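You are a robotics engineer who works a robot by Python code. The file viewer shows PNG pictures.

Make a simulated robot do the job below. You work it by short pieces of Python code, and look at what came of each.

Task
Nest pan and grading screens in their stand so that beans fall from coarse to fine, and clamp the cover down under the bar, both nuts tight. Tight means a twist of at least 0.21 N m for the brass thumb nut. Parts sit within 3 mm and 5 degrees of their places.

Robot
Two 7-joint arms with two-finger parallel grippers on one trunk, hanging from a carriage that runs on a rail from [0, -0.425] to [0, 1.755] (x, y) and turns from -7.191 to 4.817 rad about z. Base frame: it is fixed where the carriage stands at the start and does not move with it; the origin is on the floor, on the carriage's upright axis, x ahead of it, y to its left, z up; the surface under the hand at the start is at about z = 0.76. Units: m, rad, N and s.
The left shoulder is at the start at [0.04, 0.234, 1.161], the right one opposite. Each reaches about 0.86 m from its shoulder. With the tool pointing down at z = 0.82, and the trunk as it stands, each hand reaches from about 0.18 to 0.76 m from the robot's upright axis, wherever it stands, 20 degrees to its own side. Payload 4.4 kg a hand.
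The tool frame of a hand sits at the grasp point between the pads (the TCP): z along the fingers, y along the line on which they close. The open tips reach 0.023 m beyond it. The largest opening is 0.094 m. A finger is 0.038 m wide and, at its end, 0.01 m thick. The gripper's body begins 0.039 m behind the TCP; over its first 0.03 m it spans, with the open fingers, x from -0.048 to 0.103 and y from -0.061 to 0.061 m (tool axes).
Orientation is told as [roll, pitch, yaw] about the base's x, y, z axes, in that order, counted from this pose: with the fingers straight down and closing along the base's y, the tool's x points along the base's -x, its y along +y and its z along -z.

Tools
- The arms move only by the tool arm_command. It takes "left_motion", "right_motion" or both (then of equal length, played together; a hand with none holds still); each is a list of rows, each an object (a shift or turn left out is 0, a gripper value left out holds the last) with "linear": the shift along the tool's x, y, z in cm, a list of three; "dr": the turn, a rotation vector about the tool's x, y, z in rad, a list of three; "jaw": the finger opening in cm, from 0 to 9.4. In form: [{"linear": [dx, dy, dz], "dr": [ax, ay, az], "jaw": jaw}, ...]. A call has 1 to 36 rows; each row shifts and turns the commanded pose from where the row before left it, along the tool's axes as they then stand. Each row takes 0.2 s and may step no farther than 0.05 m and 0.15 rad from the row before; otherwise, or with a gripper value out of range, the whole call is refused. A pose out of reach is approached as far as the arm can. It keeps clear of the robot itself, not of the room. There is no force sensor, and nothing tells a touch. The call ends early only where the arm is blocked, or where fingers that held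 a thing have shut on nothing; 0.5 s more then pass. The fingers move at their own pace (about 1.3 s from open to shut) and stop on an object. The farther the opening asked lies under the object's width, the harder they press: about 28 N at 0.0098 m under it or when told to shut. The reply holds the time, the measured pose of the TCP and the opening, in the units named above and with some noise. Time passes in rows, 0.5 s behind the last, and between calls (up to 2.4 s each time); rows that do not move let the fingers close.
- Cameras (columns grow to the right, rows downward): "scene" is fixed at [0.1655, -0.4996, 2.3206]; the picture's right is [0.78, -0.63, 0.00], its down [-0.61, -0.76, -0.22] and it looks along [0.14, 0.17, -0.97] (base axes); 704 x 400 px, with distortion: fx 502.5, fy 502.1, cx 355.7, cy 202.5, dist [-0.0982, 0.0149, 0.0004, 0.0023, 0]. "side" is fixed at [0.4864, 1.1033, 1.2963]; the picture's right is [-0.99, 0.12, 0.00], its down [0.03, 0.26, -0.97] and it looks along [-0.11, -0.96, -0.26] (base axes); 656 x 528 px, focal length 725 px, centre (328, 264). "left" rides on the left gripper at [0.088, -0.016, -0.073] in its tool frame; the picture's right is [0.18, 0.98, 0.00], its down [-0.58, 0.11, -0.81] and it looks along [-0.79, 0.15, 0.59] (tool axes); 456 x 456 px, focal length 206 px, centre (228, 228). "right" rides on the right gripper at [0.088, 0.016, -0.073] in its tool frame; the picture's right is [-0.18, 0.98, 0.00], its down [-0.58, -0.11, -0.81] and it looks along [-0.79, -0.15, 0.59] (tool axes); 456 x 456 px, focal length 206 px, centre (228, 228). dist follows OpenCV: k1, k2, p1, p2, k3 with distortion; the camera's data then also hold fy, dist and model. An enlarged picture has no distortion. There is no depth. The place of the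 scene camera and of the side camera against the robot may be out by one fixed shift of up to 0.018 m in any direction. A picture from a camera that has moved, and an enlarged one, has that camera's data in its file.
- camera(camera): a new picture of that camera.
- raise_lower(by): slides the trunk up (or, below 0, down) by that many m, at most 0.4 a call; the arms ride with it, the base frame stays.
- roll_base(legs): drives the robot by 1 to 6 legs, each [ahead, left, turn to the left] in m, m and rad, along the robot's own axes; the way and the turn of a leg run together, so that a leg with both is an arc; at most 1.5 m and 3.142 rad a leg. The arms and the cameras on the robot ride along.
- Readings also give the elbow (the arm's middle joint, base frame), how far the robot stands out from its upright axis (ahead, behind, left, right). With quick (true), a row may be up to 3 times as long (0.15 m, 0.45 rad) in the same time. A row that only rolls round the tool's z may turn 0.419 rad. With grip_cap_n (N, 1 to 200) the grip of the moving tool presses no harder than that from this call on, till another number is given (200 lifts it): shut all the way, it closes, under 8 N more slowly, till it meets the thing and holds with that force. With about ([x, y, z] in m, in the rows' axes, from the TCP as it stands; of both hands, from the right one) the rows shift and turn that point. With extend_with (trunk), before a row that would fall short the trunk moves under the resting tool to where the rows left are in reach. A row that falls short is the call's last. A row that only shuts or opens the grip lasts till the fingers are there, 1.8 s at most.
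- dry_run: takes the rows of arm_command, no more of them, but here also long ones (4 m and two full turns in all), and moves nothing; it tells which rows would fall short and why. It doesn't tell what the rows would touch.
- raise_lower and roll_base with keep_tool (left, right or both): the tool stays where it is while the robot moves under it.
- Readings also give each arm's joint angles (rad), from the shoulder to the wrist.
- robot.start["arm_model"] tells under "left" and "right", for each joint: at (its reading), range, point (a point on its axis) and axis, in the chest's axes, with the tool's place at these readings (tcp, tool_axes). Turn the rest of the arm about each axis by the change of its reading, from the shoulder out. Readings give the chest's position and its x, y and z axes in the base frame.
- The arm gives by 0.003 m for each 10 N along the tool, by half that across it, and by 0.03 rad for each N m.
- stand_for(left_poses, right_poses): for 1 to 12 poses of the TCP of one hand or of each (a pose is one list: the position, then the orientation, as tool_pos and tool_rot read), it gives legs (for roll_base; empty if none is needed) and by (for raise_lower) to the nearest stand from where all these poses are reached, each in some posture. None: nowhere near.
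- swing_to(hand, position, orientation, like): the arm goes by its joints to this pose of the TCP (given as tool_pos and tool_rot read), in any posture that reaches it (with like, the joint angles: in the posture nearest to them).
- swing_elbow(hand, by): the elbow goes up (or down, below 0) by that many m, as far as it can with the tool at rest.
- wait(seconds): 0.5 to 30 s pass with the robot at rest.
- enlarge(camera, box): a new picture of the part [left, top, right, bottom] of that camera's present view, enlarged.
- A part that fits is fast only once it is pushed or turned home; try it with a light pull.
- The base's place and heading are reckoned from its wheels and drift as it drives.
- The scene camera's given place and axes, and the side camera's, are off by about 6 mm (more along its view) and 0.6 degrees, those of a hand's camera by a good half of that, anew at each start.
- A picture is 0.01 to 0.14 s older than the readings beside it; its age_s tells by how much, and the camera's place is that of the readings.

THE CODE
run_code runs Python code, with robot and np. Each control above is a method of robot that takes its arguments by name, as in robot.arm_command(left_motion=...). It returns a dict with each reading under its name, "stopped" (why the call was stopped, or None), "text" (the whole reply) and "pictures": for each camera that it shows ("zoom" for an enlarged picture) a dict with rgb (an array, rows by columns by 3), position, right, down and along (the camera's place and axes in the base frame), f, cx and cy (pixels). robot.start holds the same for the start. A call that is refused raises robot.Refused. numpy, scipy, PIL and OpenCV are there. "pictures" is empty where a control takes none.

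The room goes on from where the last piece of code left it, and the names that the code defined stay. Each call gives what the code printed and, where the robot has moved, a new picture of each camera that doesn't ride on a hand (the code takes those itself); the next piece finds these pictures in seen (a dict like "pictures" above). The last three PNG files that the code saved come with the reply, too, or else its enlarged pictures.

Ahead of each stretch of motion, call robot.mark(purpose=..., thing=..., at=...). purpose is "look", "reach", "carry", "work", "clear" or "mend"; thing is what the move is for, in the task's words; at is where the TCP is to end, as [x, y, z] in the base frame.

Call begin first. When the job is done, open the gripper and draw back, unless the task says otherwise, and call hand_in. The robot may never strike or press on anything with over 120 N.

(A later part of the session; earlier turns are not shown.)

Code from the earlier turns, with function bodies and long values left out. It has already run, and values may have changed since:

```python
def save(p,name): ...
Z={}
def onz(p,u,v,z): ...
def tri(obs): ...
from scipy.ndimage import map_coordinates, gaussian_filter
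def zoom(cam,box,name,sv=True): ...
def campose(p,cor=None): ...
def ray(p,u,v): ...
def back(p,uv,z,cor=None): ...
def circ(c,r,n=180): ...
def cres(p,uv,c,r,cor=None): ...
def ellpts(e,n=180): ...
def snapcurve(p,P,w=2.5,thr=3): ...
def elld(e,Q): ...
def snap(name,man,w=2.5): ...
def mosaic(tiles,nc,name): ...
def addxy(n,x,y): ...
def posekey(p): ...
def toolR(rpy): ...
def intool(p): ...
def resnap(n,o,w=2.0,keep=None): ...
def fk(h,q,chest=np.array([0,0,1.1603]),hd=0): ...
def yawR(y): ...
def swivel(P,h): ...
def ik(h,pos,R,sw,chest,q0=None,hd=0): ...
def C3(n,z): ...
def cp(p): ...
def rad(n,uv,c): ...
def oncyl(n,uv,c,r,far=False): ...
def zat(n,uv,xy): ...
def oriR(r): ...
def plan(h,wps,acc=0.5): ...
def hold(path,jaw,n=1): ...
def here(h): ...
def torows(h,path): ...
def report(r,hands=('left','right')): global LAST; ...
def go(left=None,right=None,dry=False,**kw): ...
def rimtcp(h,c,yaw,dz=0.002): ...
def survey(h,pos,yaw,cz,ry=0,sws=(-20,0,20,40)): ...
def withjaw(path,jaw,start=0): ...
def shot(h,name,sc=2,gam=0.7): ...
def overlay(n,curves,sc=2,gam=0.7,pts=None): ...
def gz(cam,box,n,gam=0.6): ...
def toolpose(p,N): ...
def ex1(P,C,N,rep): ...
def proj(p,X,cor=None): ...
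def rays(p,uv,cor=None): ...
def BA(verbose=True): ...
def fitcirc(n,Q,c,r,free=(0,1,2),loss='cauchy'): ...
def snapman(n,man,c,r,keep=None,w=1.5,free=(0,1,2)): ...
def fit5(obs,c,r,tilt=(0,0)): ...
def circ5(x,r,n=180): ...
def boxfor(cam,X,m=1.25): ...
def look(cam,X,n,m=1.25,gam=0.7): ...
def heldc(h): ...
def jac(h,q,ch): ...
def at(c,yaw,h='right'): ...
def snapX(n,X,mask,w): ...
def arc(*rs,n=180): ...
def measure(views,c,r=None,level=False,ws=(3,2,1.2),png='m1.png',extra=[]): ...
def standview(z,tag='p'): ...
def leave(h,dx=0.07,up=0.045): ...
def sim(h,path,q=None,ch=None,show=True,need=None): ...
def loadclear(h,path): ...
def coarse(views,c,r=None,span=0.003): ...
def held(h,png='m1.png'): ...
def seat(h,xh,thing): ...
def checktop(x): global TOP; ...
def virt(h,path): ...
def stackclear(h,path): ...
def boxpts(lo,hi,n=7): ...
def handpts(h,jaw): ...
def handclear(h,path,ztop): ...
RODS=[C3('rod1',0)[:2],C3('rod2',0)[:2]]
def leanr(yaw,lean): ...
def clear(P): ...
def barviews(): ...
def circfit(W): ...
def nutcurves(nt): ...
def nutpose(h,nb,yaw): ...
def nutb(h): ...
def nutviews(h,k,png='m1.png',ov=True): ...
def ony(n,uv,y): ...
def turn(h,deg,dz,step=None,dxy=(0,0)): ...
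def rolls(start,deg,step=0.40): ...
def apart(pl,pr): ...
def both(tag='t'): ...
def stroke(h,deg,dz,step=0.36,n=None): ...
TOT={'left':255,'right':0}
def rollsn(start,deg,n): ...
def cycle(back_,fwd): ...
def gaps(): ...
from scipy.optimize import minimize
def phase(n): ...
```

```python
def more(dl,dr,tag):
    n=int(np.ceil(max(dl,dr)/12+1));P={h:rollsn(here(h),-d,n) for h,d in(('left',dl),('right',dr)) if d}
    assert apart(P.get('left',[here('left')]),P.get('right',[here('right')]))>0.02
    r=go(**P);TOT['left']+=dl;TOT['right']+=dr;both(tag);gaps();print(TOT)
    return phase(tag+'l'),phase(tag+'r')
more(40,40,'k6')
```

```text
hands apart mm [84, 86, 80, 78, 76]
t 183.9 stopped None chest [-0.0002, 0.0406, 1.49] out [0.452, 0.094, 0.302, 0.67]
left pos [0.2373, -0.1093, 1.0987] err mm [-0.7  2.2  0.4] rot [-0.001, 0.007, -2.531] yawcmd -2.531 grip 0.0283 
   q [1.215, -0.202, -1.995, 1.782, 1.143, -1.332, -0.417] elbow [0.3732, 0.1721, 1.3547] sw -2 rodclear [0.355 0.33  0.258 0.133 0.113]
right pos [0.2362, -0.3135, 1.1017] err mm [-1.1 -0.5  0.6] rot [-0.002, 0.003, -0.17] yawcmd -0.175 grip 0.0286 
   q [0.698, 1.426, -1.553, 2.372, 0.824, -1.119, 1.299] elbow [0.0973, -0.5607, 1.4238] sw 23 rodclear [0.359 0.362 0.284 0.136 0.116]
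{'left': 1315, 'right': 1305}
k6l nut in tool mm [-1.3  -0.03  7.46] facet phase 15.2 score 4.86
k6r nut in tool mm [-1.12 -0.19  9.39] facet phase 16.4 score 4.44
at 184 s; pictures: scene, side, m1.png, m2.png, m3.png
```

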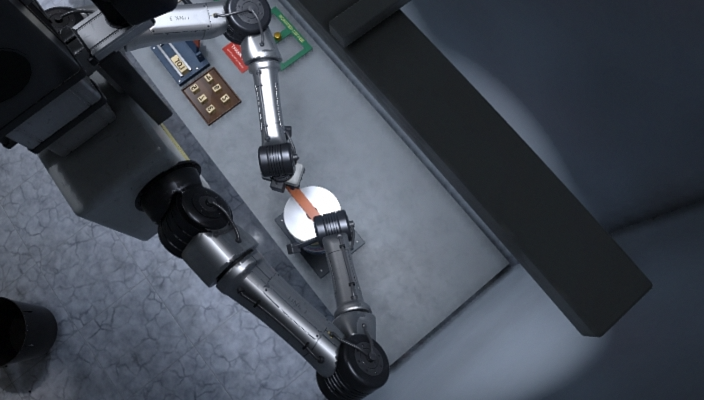

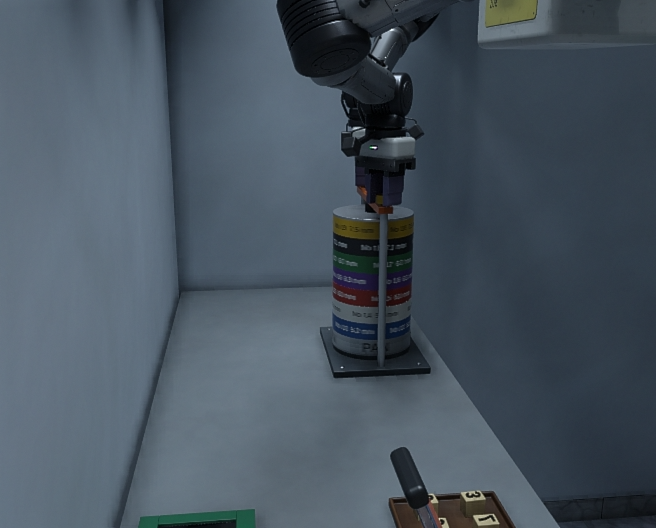

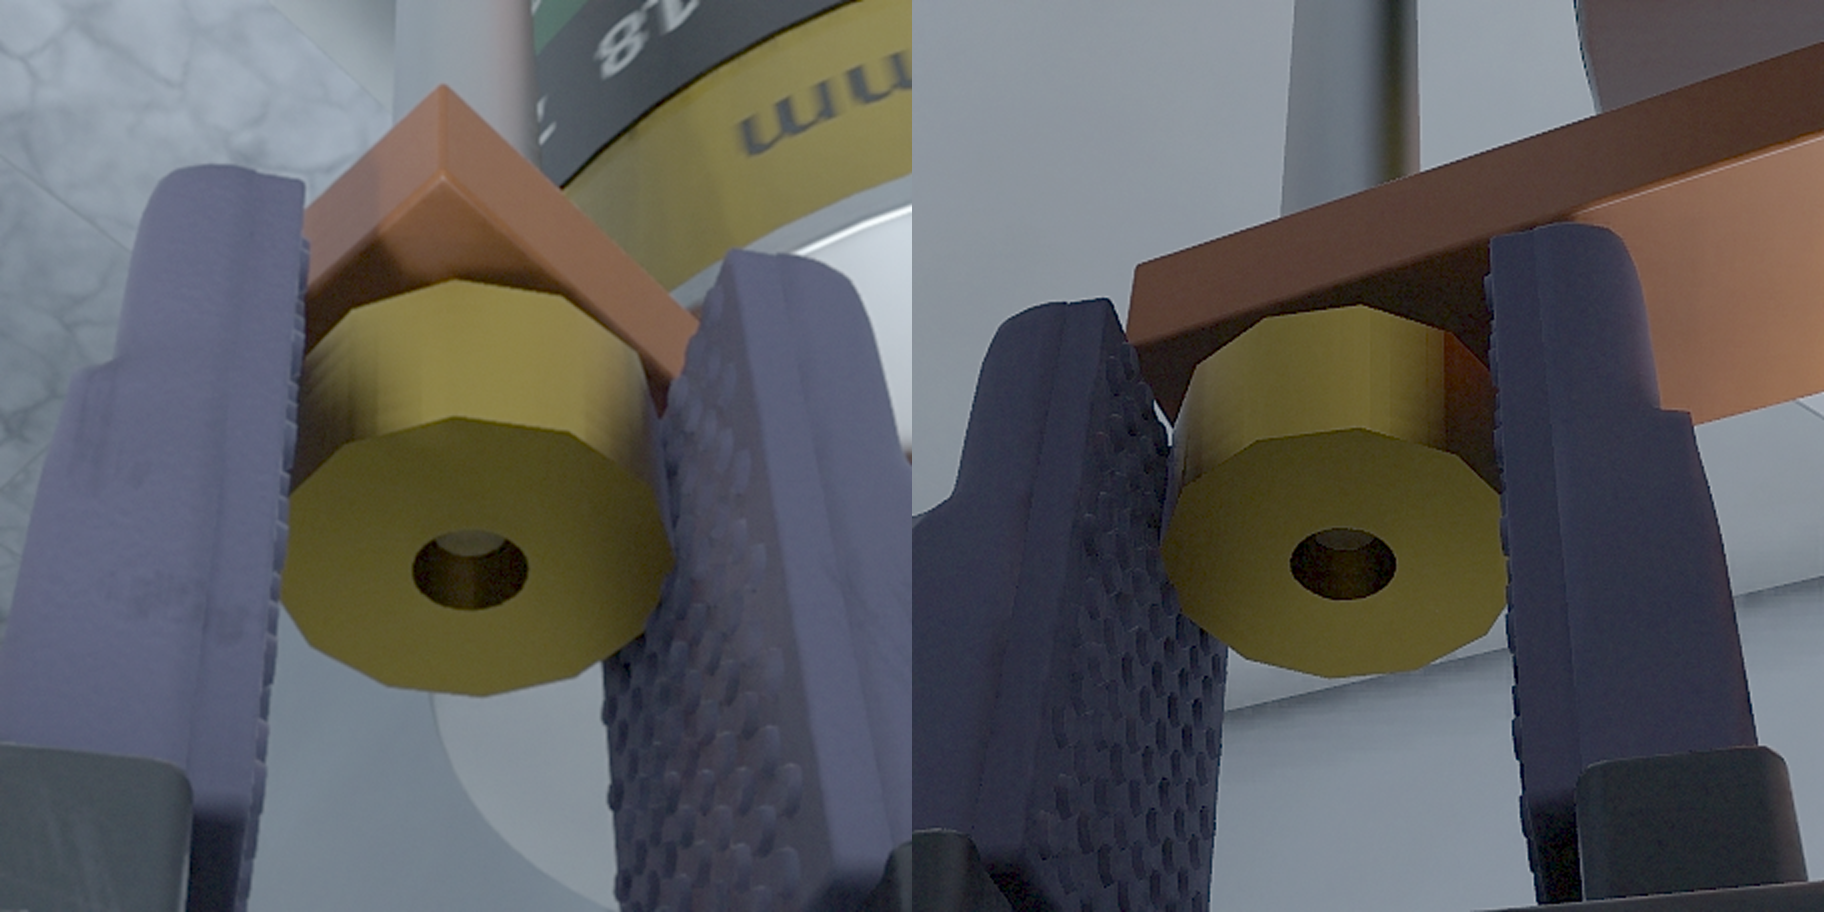

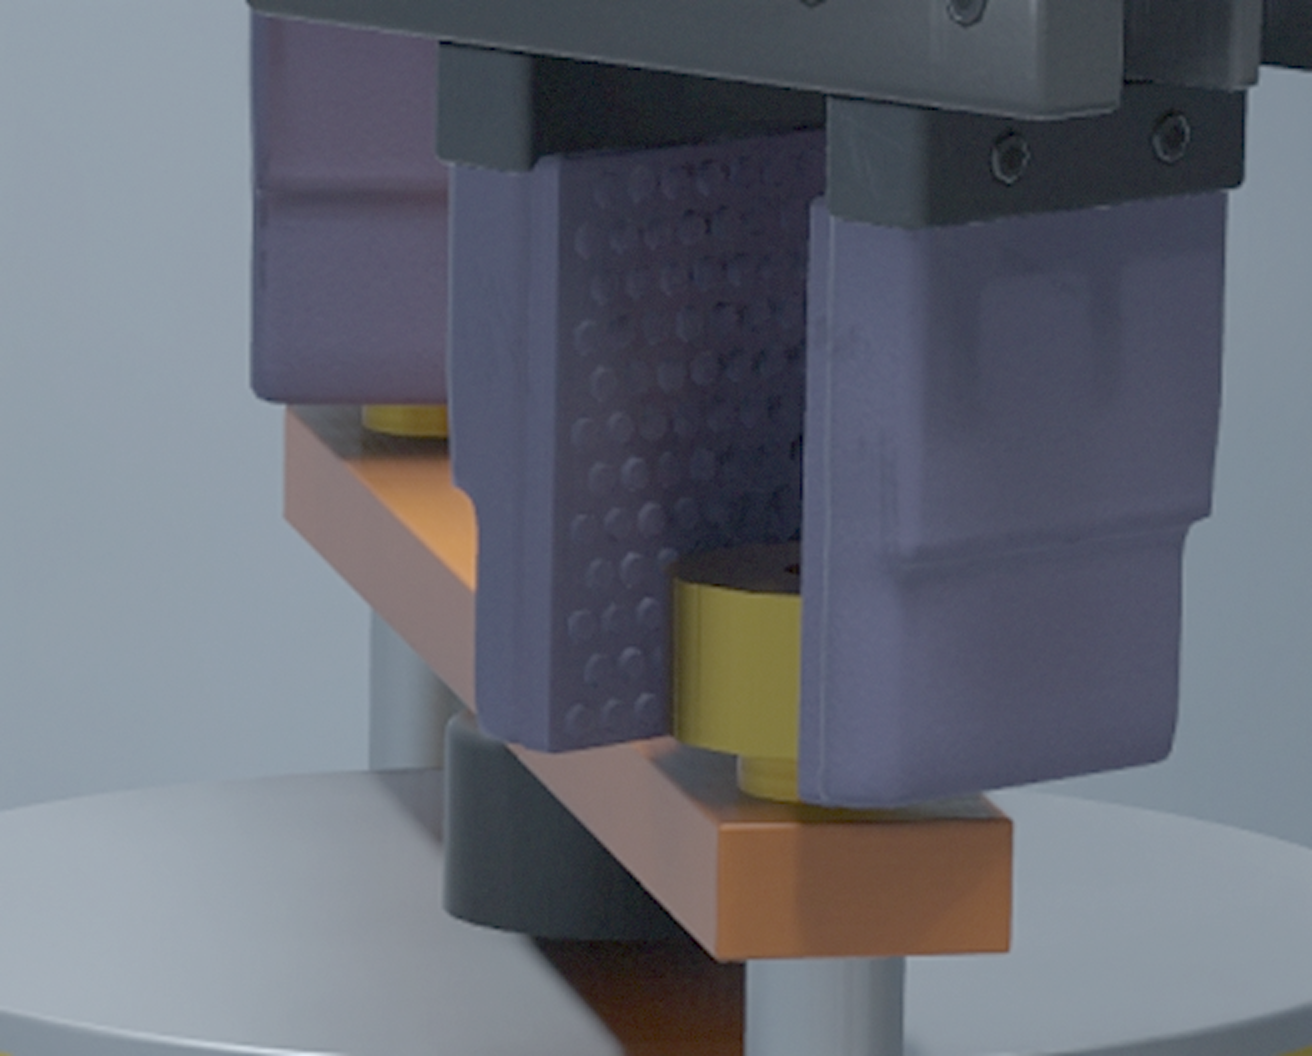

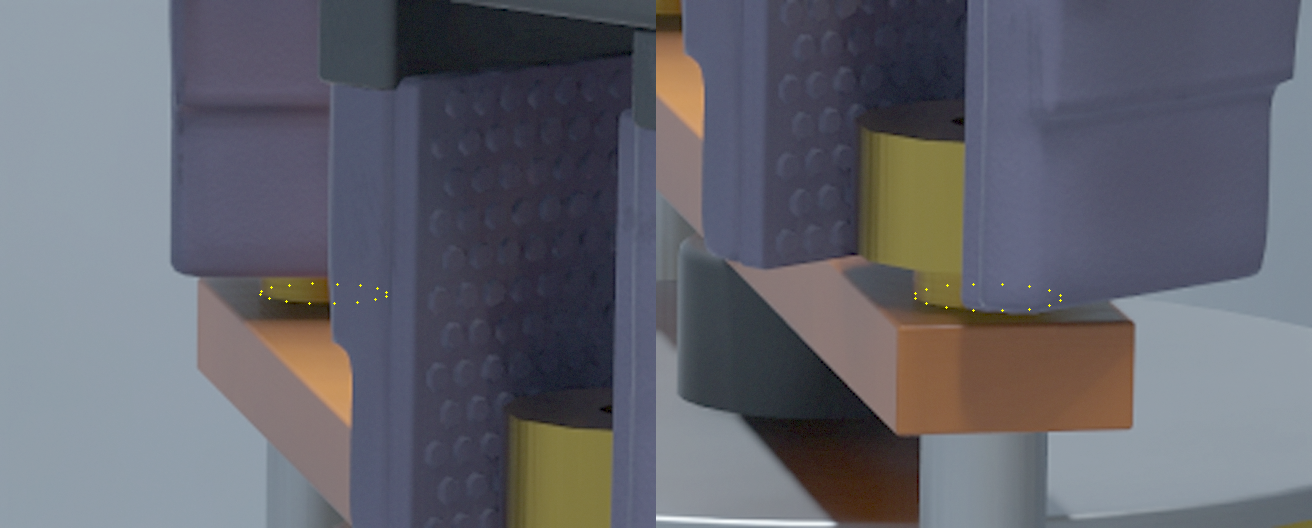

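```python
more(40,40,'k7')
```

```text
hands apart mm [72, 69, 68, 46, 34]
t 185.2 stopped None chest [-0.0004, 0.0407, 1.4907] out [0.454, 0.094, 0.303, 0.67]
left pos [0.2376, -0.1108, 1.0985] err mm [-0.4  0.7  0.2] rot [-0.004, 0.004, 3.054] yawcmd -3.229 grip 0.0283 
   q [1.267, -0.229, -2.039, 1.778, 1.18, -1.271, -1.093] elbow [0.3779, 0.1627, 1.3703] sw 3 rodclear [0.362 0.337 0.264 0.133 0.113]
right pos [0.2363, -0.3134, 1.1015] err mm [-1.  -0.4  0.4] rot [-0.002, 0.002, -0.872] yawcmd -0.873 grip 0.0286 
   q [0.641, 1.424, -1.492, 2.37, 0.822, -1.124, 1.991] elbow [0.0939, -0.562, 1.4229] sw 22 rodclear [0.358 0.361 0.283 0.136 0.116]
{'left': 1355, 'right': 1345}
k7l nut in tool mm [-1.34 -0.03  7.51] facet phase 15.2 score 4.63
k7r nut in tool mm [-1.21 -0.21  9.47] facet phase 15.8 score 4.02
at 185 s; pictures: scene, side, m1.png, m2.png, m3.png
```

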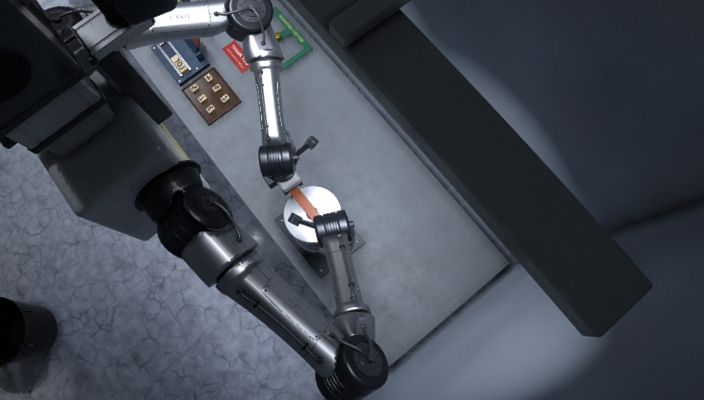

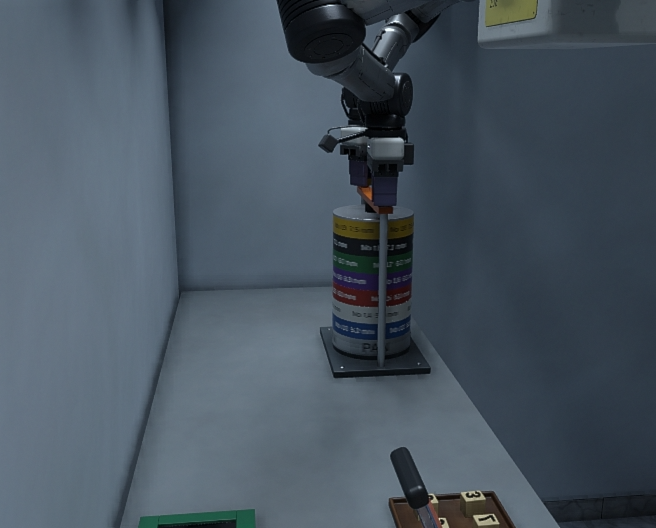

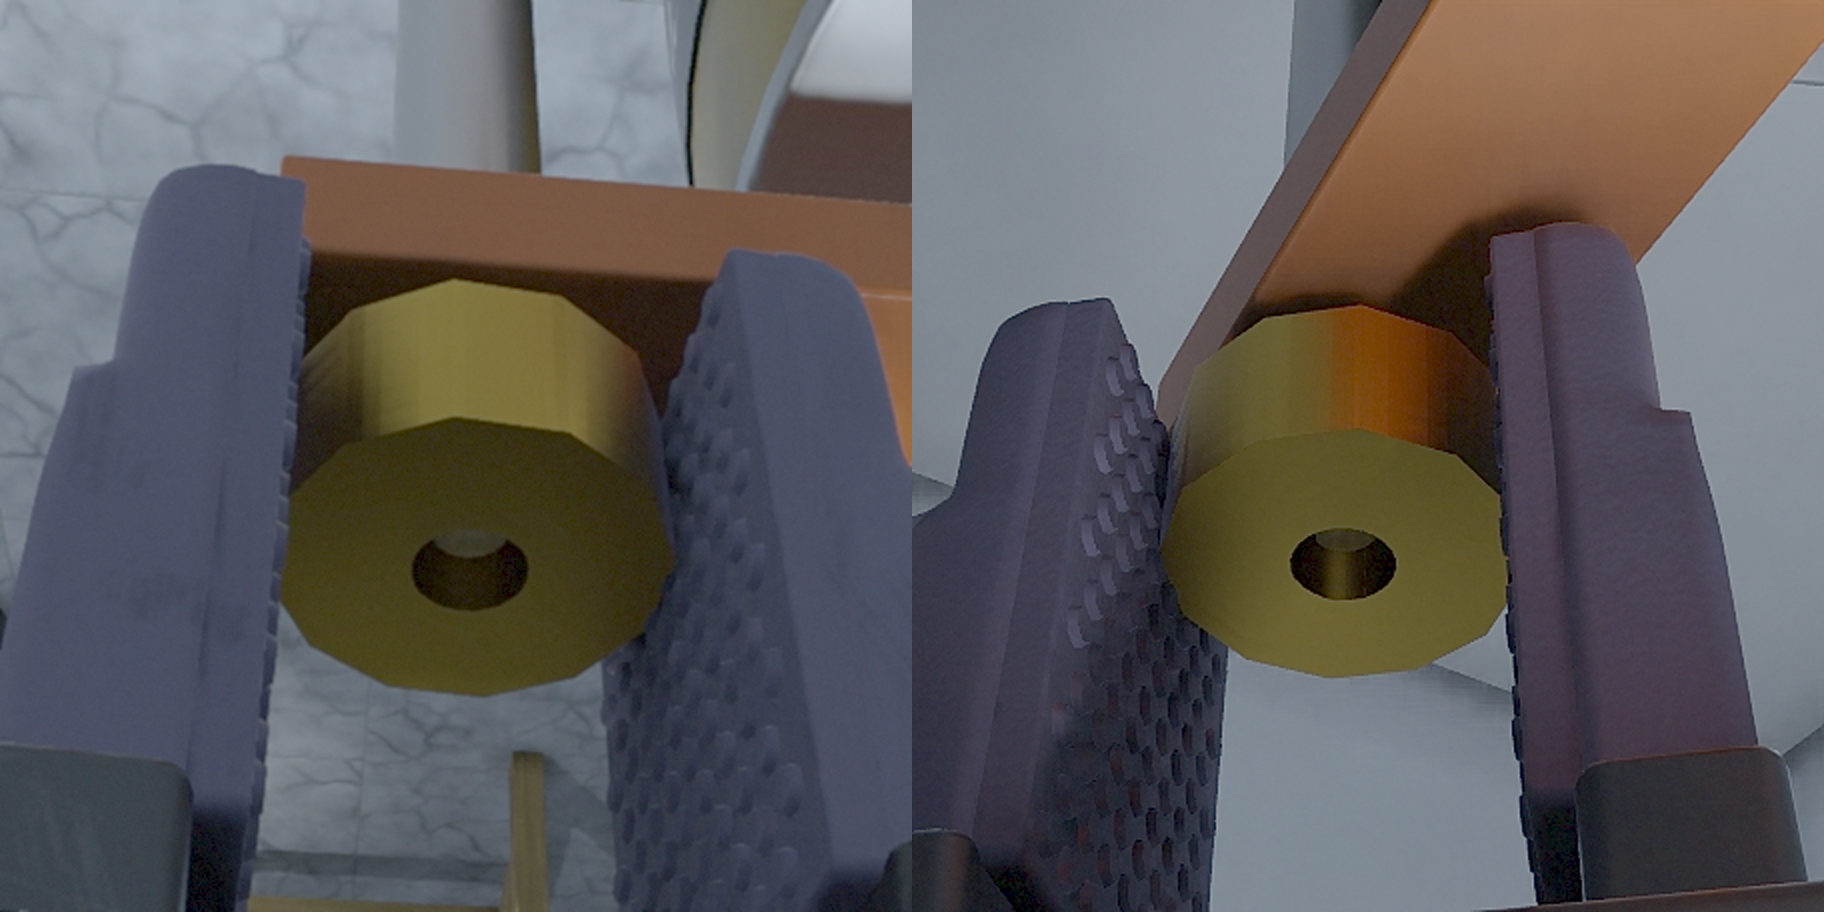

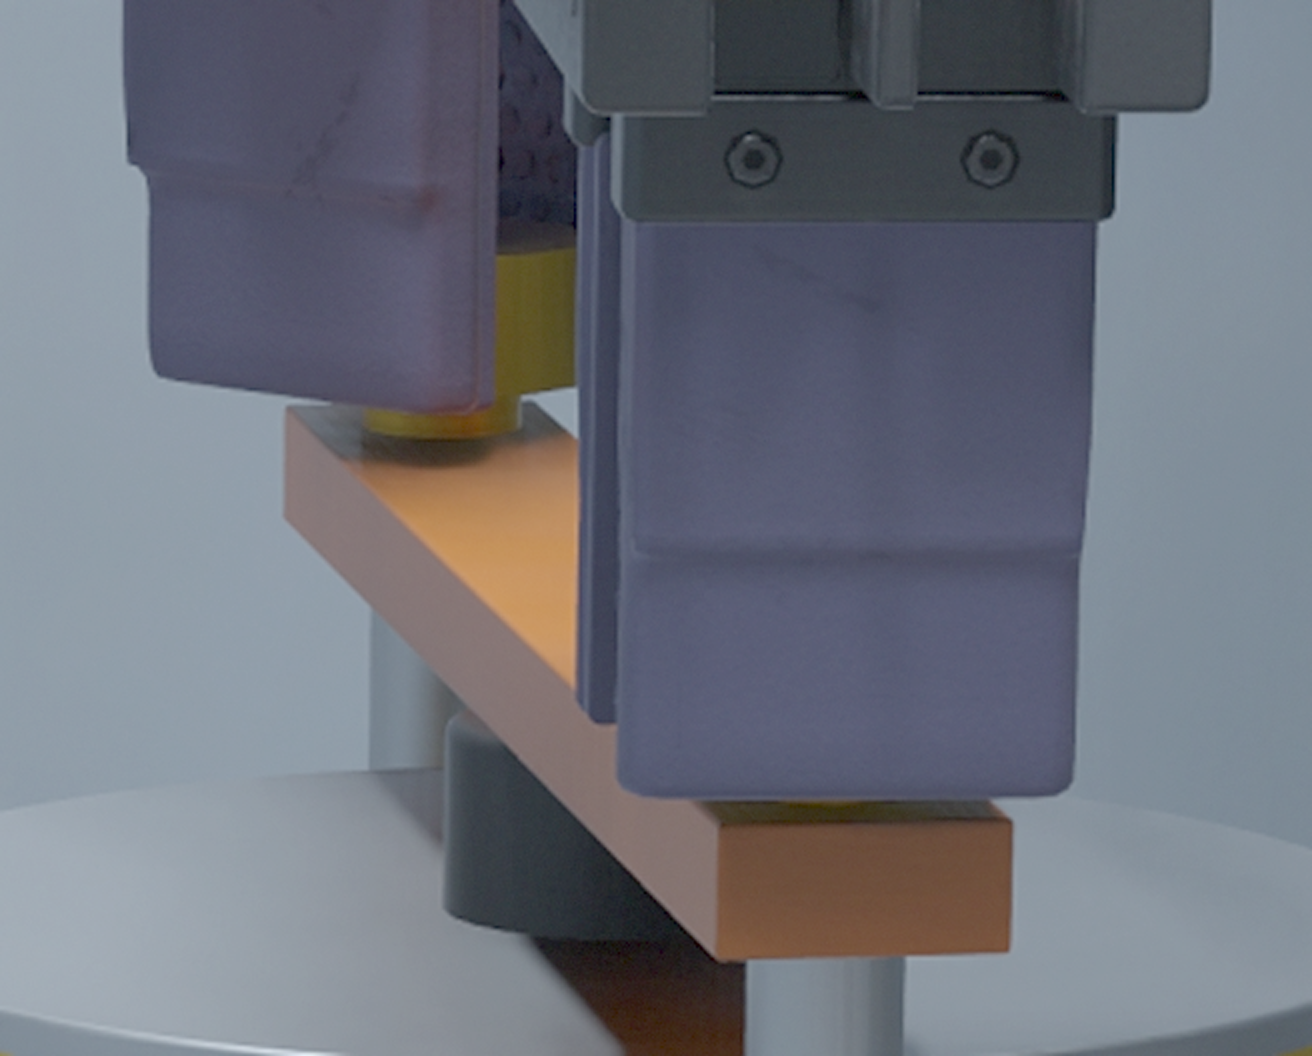

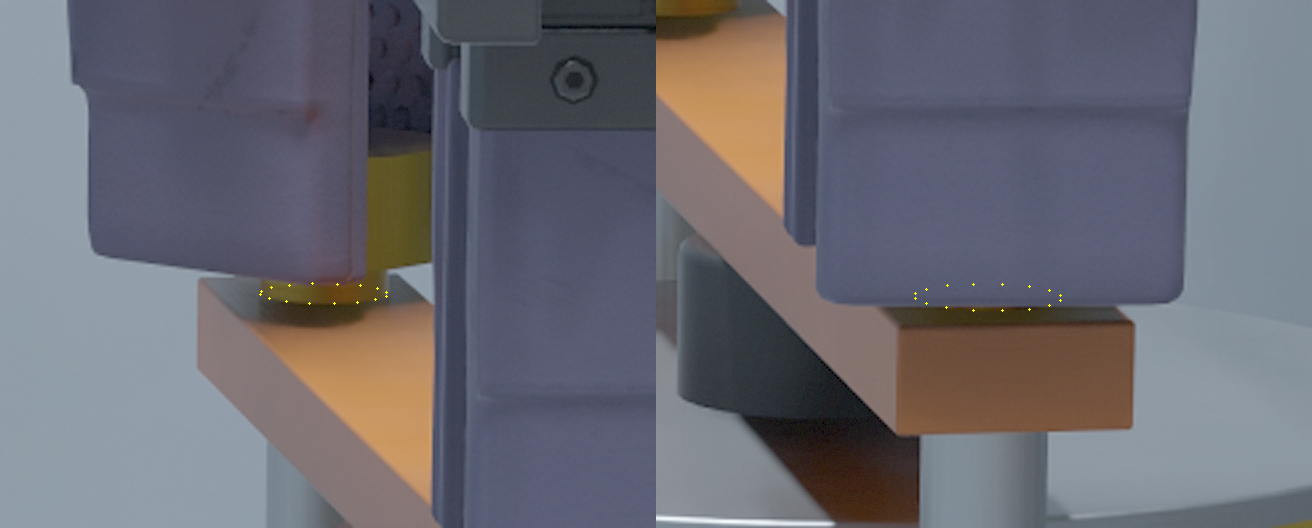

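```python
r=cycle(dict(left=180,right=210),dict(left=50,right=50));both('k8');gaps();phase('k8l');phase('k8r')
```

```text
hands apart mm [34, 60, 71, 76, 85, 87, 86, 86, 86, 70, 74, 74, 71, 73, 86, 87]
t 190.3 stopped None chest [0.0006, 0.0397, 1.4917] out [0.41, 0.094, 0.298, 0.671]
left pos [0.2384, -0.1106, 1.0994] err mm [0.4 0.9 1.2] rot [0.006, 0.002, -0.961] yawcmd -0.960 grip 0.0283 
   q [0.913, -0.112, -1.745, 1.778, 0.915, -1.634, 0.97] elbow [0.3269, 0.2017, 1.2613] sw -26 rodclear [0.313 0.288 0.217 0.133 0.114]
right pos [0.2374, -0.3153, 1.0998] err mm [ 0.1 -2.3 -1.2] rot [0.004, -0.003, 1.93] yawcmd 1.920 grip 0.0286 
   q [0.862, 1.422, -1.73, 2.368, 0.82, -1.096, -0.785] elbow [0.1004, -0.5582, 1.4311] sw 25 rodclear [0.361 0.365 0.287 0.136 0.116]
{'left': 1405, 'right': 1395}
k8l nut in tool mm [-0.04  0.07  7.6 ] facet phase 14.7 score 4.94
k8r nut in tool mm [-0.77 -0.17  9.72] facet phase 16.6 score 5.09
at 190 s; pictures: scene, side, m1.png, m2.png, m3.png
```

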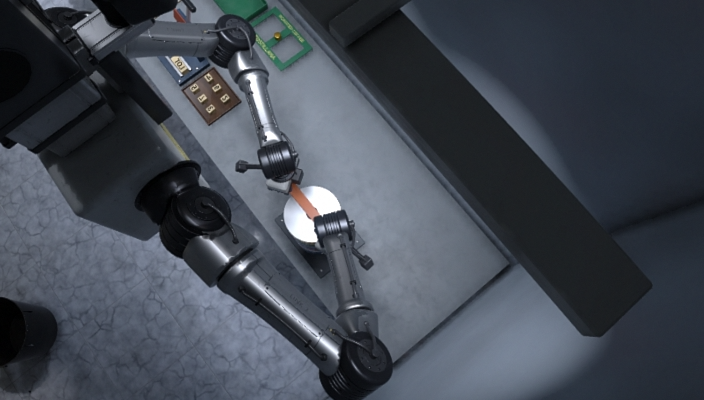

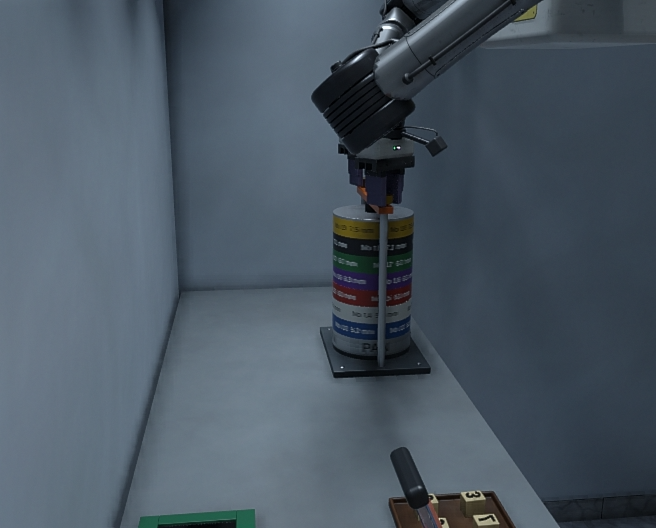

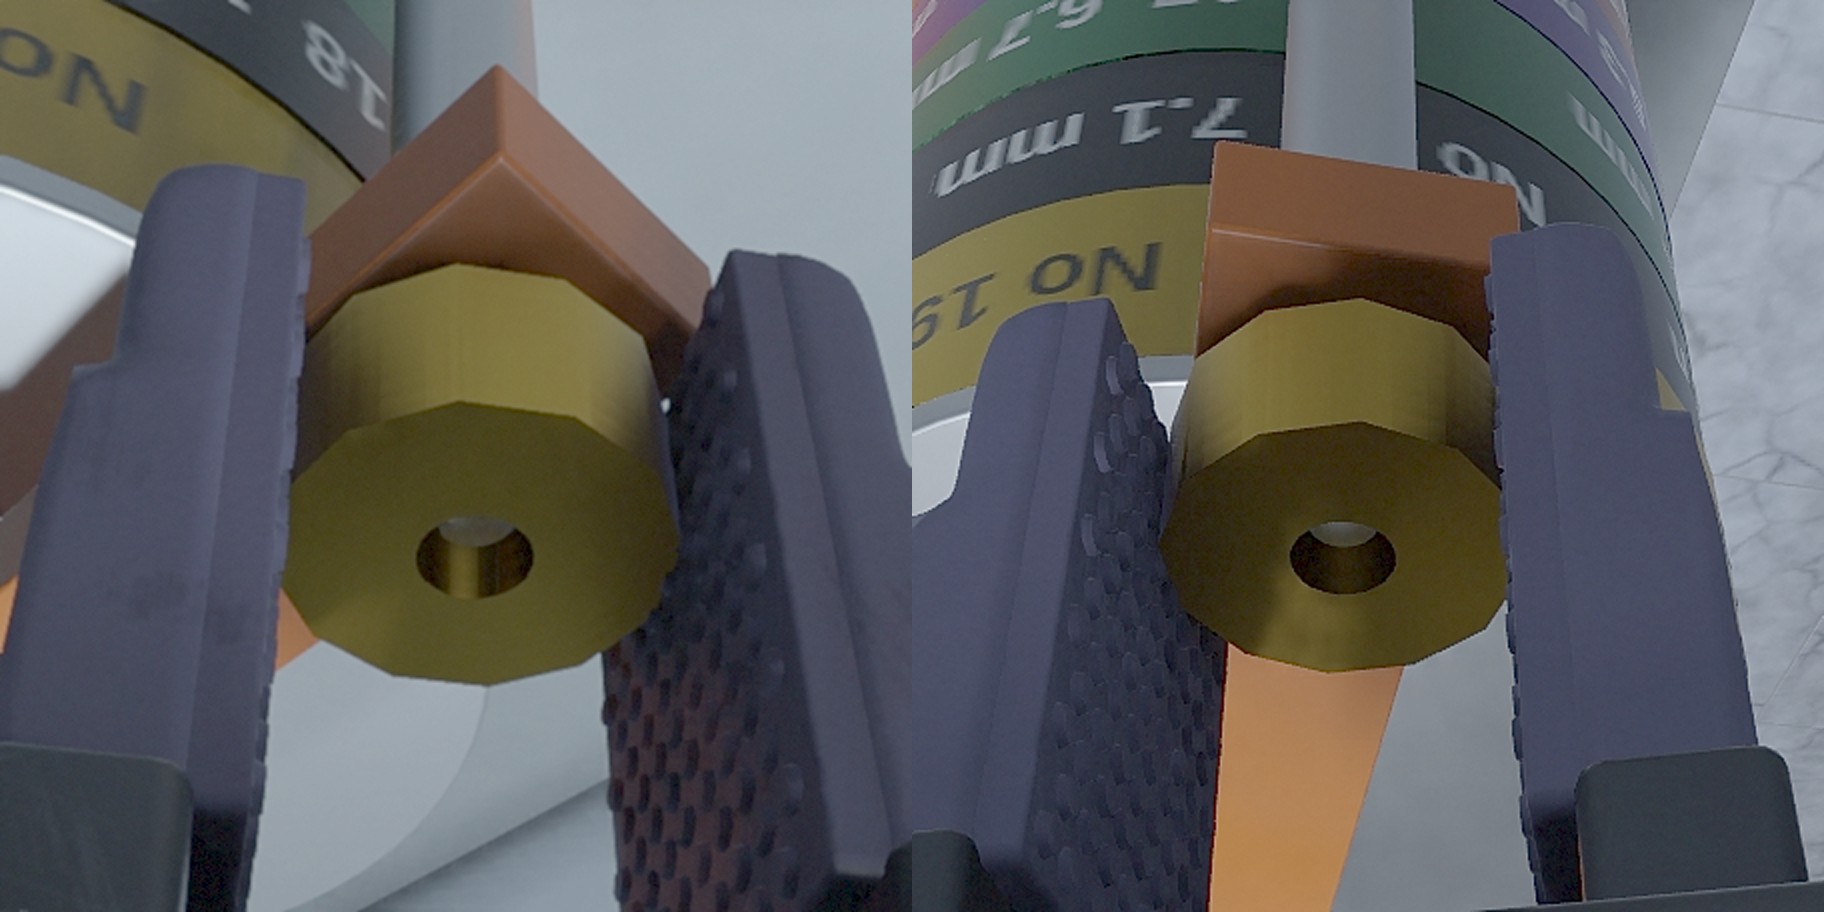

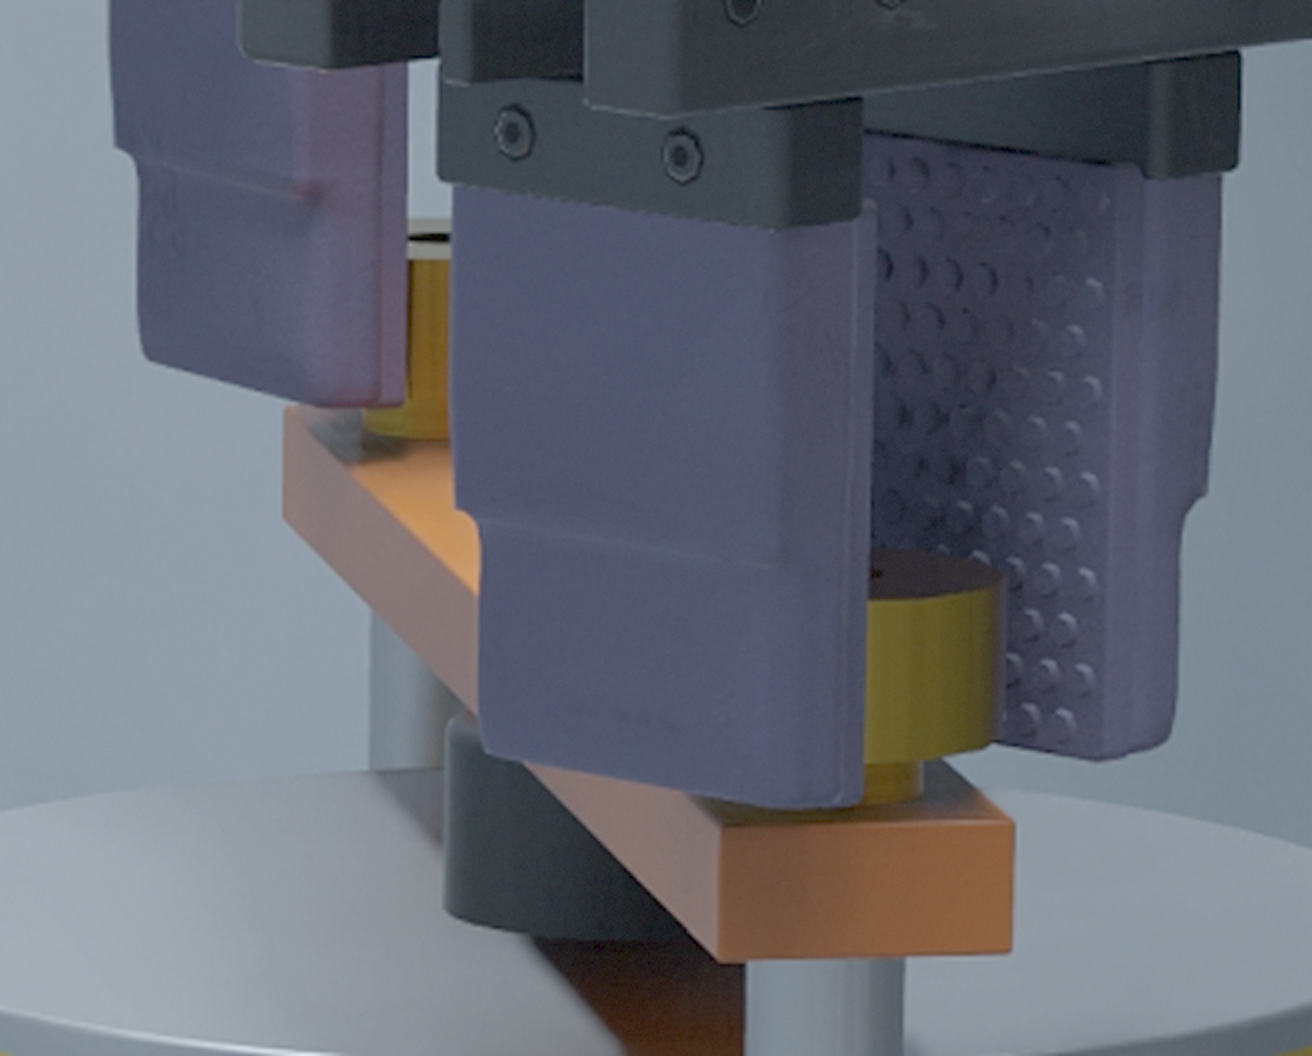

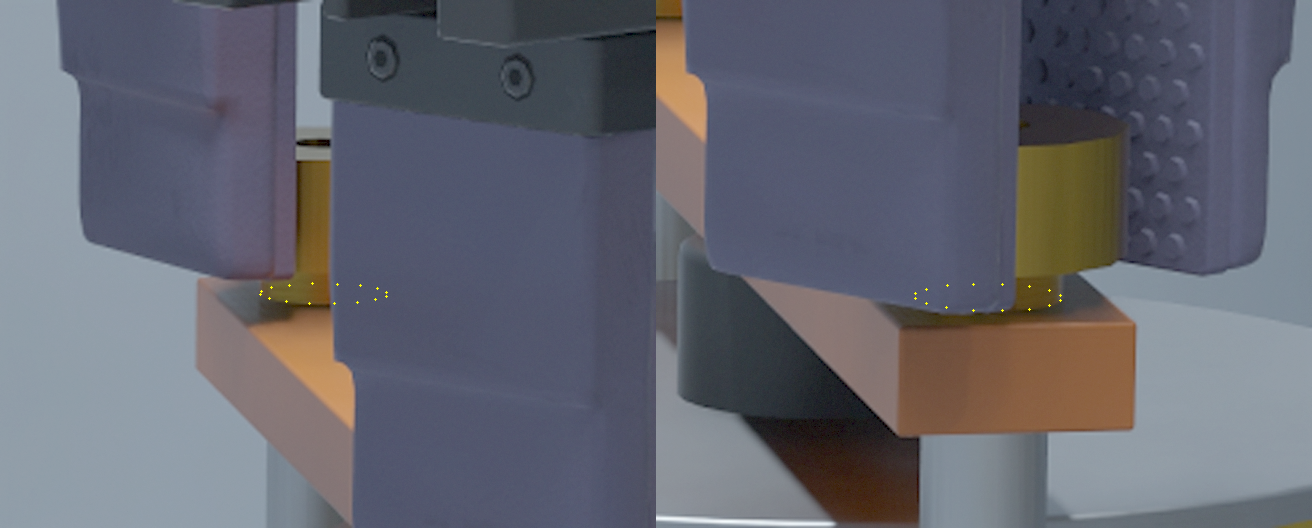

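```python
robot.mark(purpose='work',thing='brass thumb nuts',at=[0.238,-0.1115,1.098])
print(more(40,40,'k9'))
```

```text
hands apart mm [86, 87, 87, 86, 87]
t 191.6 stopped None chest [0.0004, 0.0397, 1.4917] out [0.432, 0.094, 0.299, 0.671]
left pos [0.2381, -0.1107, 1.0992] err mm [0.1 0.8 1. ] rot [0.007, 0.004, -1.662] yawcmd -1.658 grip 0.0283 
   q [1.03, -0.138, -1.845, 1.78, 1.004, -1.522, 0.347] elbow [0.35, 0.1959, 1.2951] sw -17 rodclear [0.329 0.304 0.233 0.134 0.114]
right pos [0.2372, -0.3153, 1.0997] err mm [-0.1 -2.3 -1.3] rot [0.004, 0.0, 1.229] yawcmd 1.222 grip 0.0286 
   q [0.796, 1.424, -1.66, 2.368, 0.819, -1.101, -0.091] elbow [0.0985, -0.5591, 1.4281] sw 24 rodclear [0.361 0.365 0.286 0.136 0.116]
{'left': 1445, 'right': 1435}
k9l nut in tool mm [-0.03  0.06  7.58] facet phase 14.8 score 4.83
k9r nut in tool mm [-0.77 -0.17  9.71] facet phase 16.7 score 4.76
(np.float64(14.773834076449353), np.float64(16.67996122193688))
at 192 s; pictures: scene, side, m1.png, m2.png, m3.png
```

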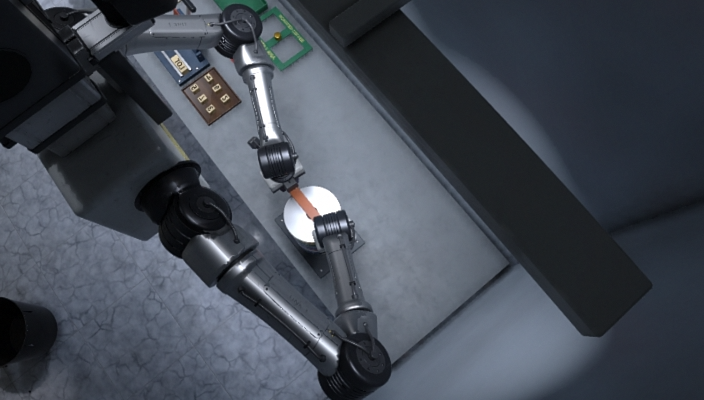

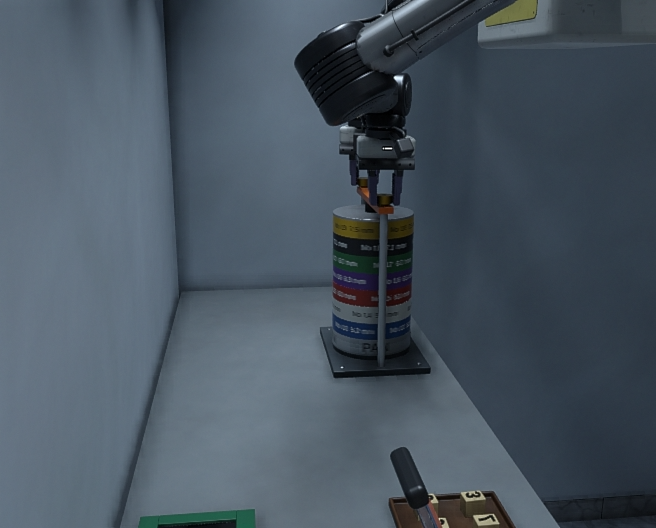

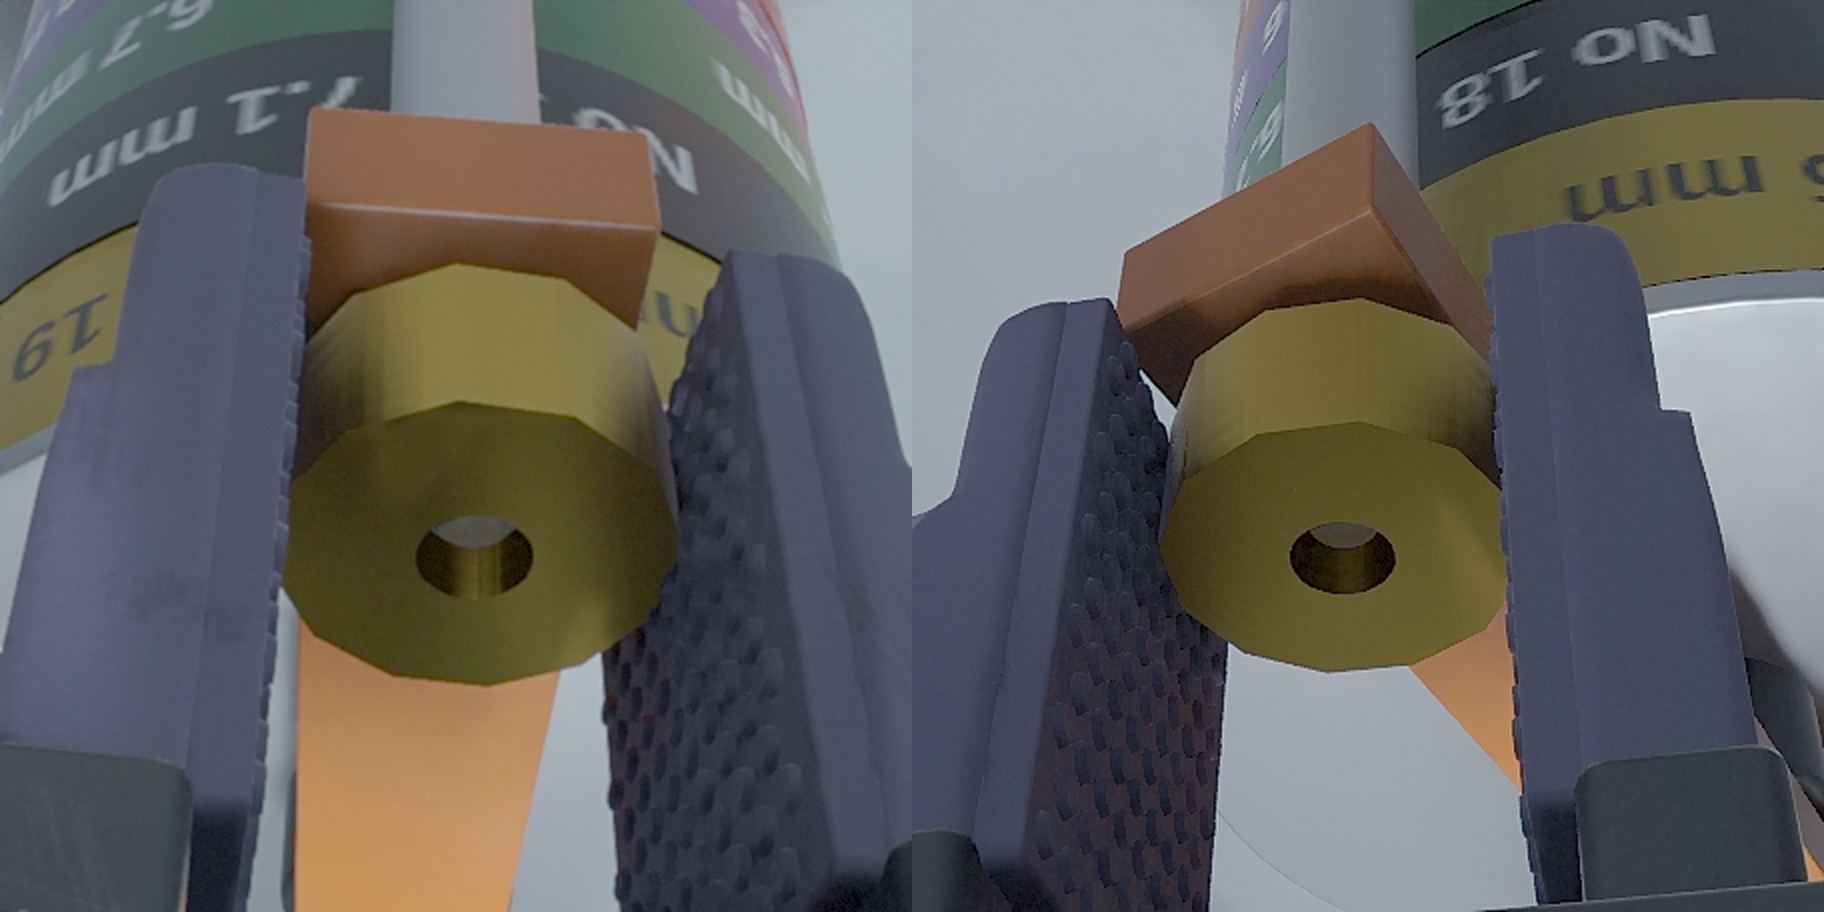

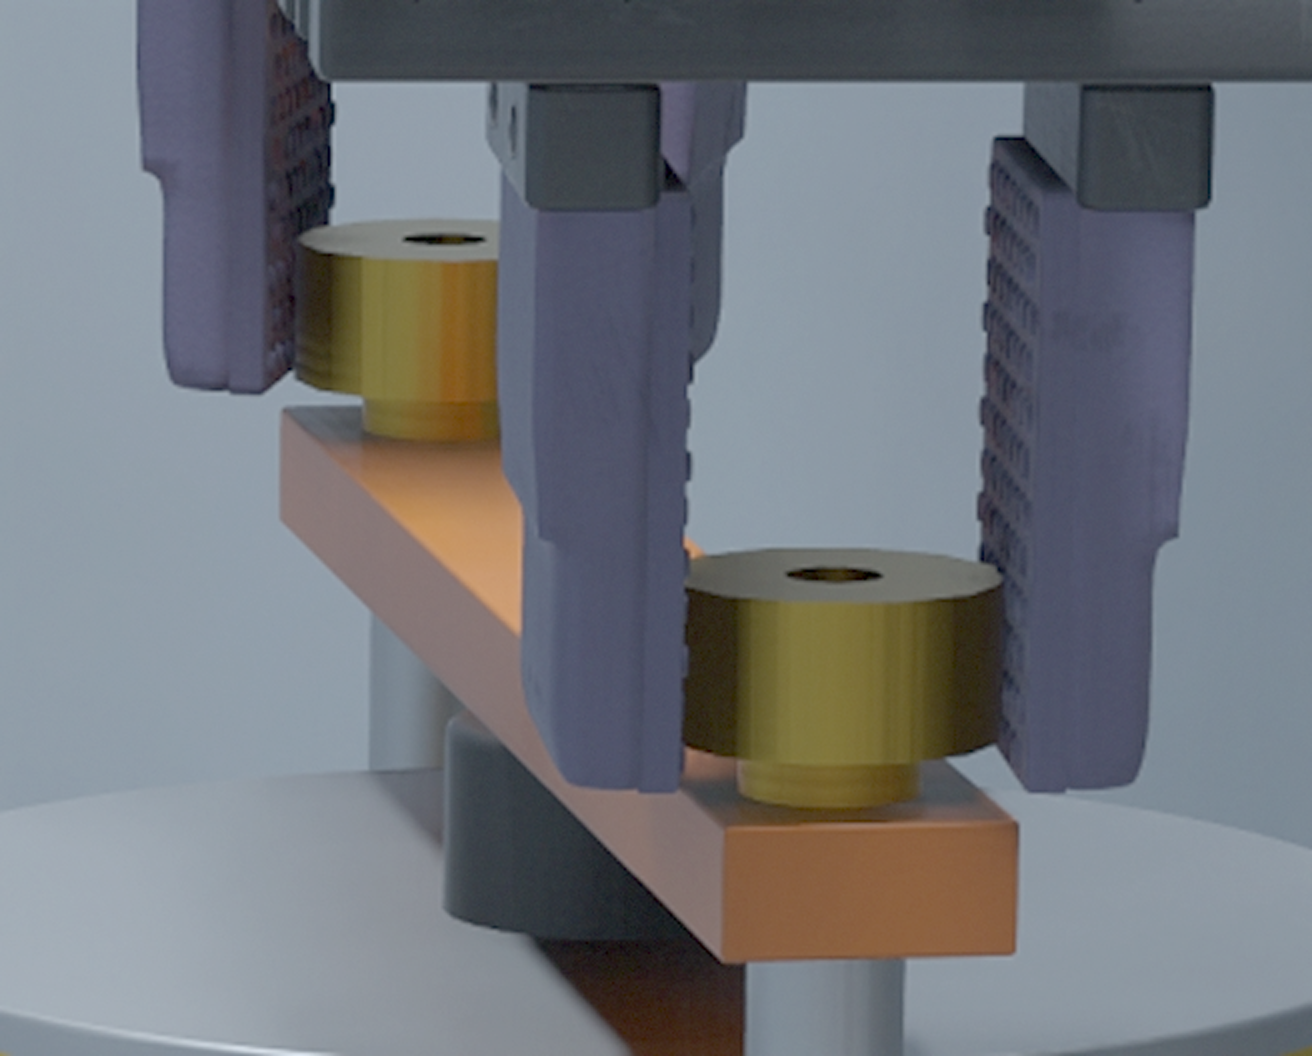

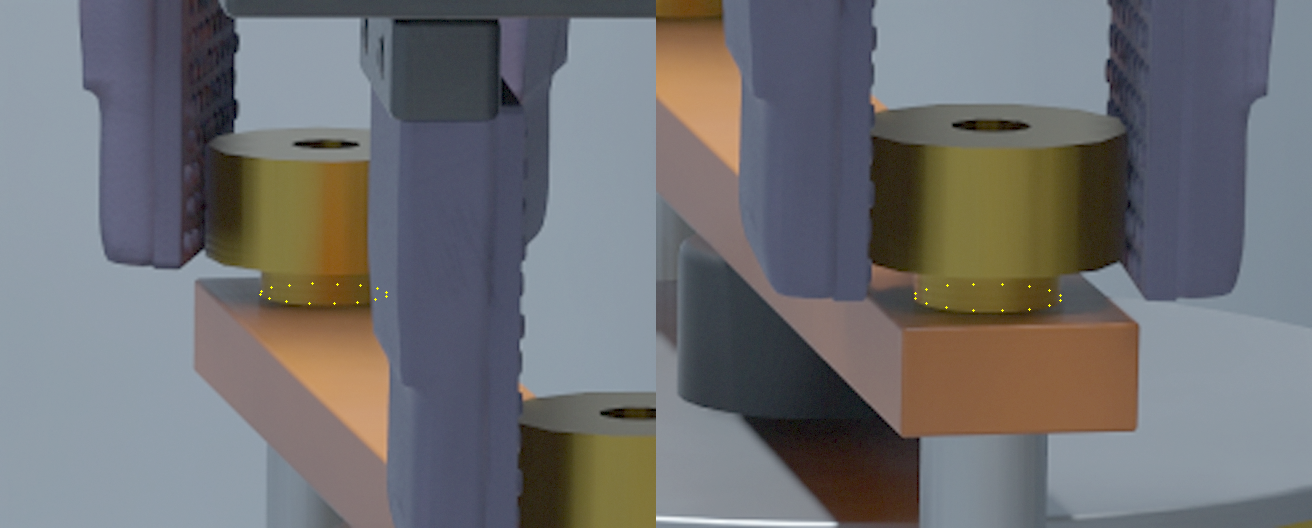

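```python
print(more(70,70,'k10'))
```

```text
hands apart mm [86, 87, 86, 80, 70, 74, 75]
t 193.3 stopped None chest [0.0004, 0.0406, 1.4905] out [0.451, 0.094, 0.302, 0.67]
left pos [0.2361, -0.1114, 1.0988] err mm [-1.9  0.1  0.6] rot [-0.006, 0.0, -2.884] yawcmd -2.880 grip 0.0291 
   q [1.216, -0.206, -1.998, 1.778, 1.152, -1.326, -0.771] elbow [0.3746, 0.169, 1.3489] sw -2 rodclear [0.355 0.33  0.257 0.133 0.113]
right pos [0.2378, -0.315, 1.0996] err mm [ 0.5 -2.  -1.4] rot [-0.003, 0.002, 0.01] yawcmd -0.000 grip 0.0289 
   q [0.689, 1.422, -1.541, 2.37, 0.82, -1.121, 1.117] elbow [0.0949, -0.5584, 1.4264] sw 23 rodclear [0.358 0.361 0.283 0.136 0.116]
{'left': 1515, 'right': 1505}
k10l nut in tool mm [ 1.03 -0.    7.35] facet phase 24.5 score 4.84
k10r nut in tool mm [ 0.02 -0.25  9.62] facet phase 9.0 score 4.61
(np.float64(24.48224617442794), np.float64(9.022121164442588))
at 193 s; pictures: scene, side, m1.png, m2.png, m3.png
```

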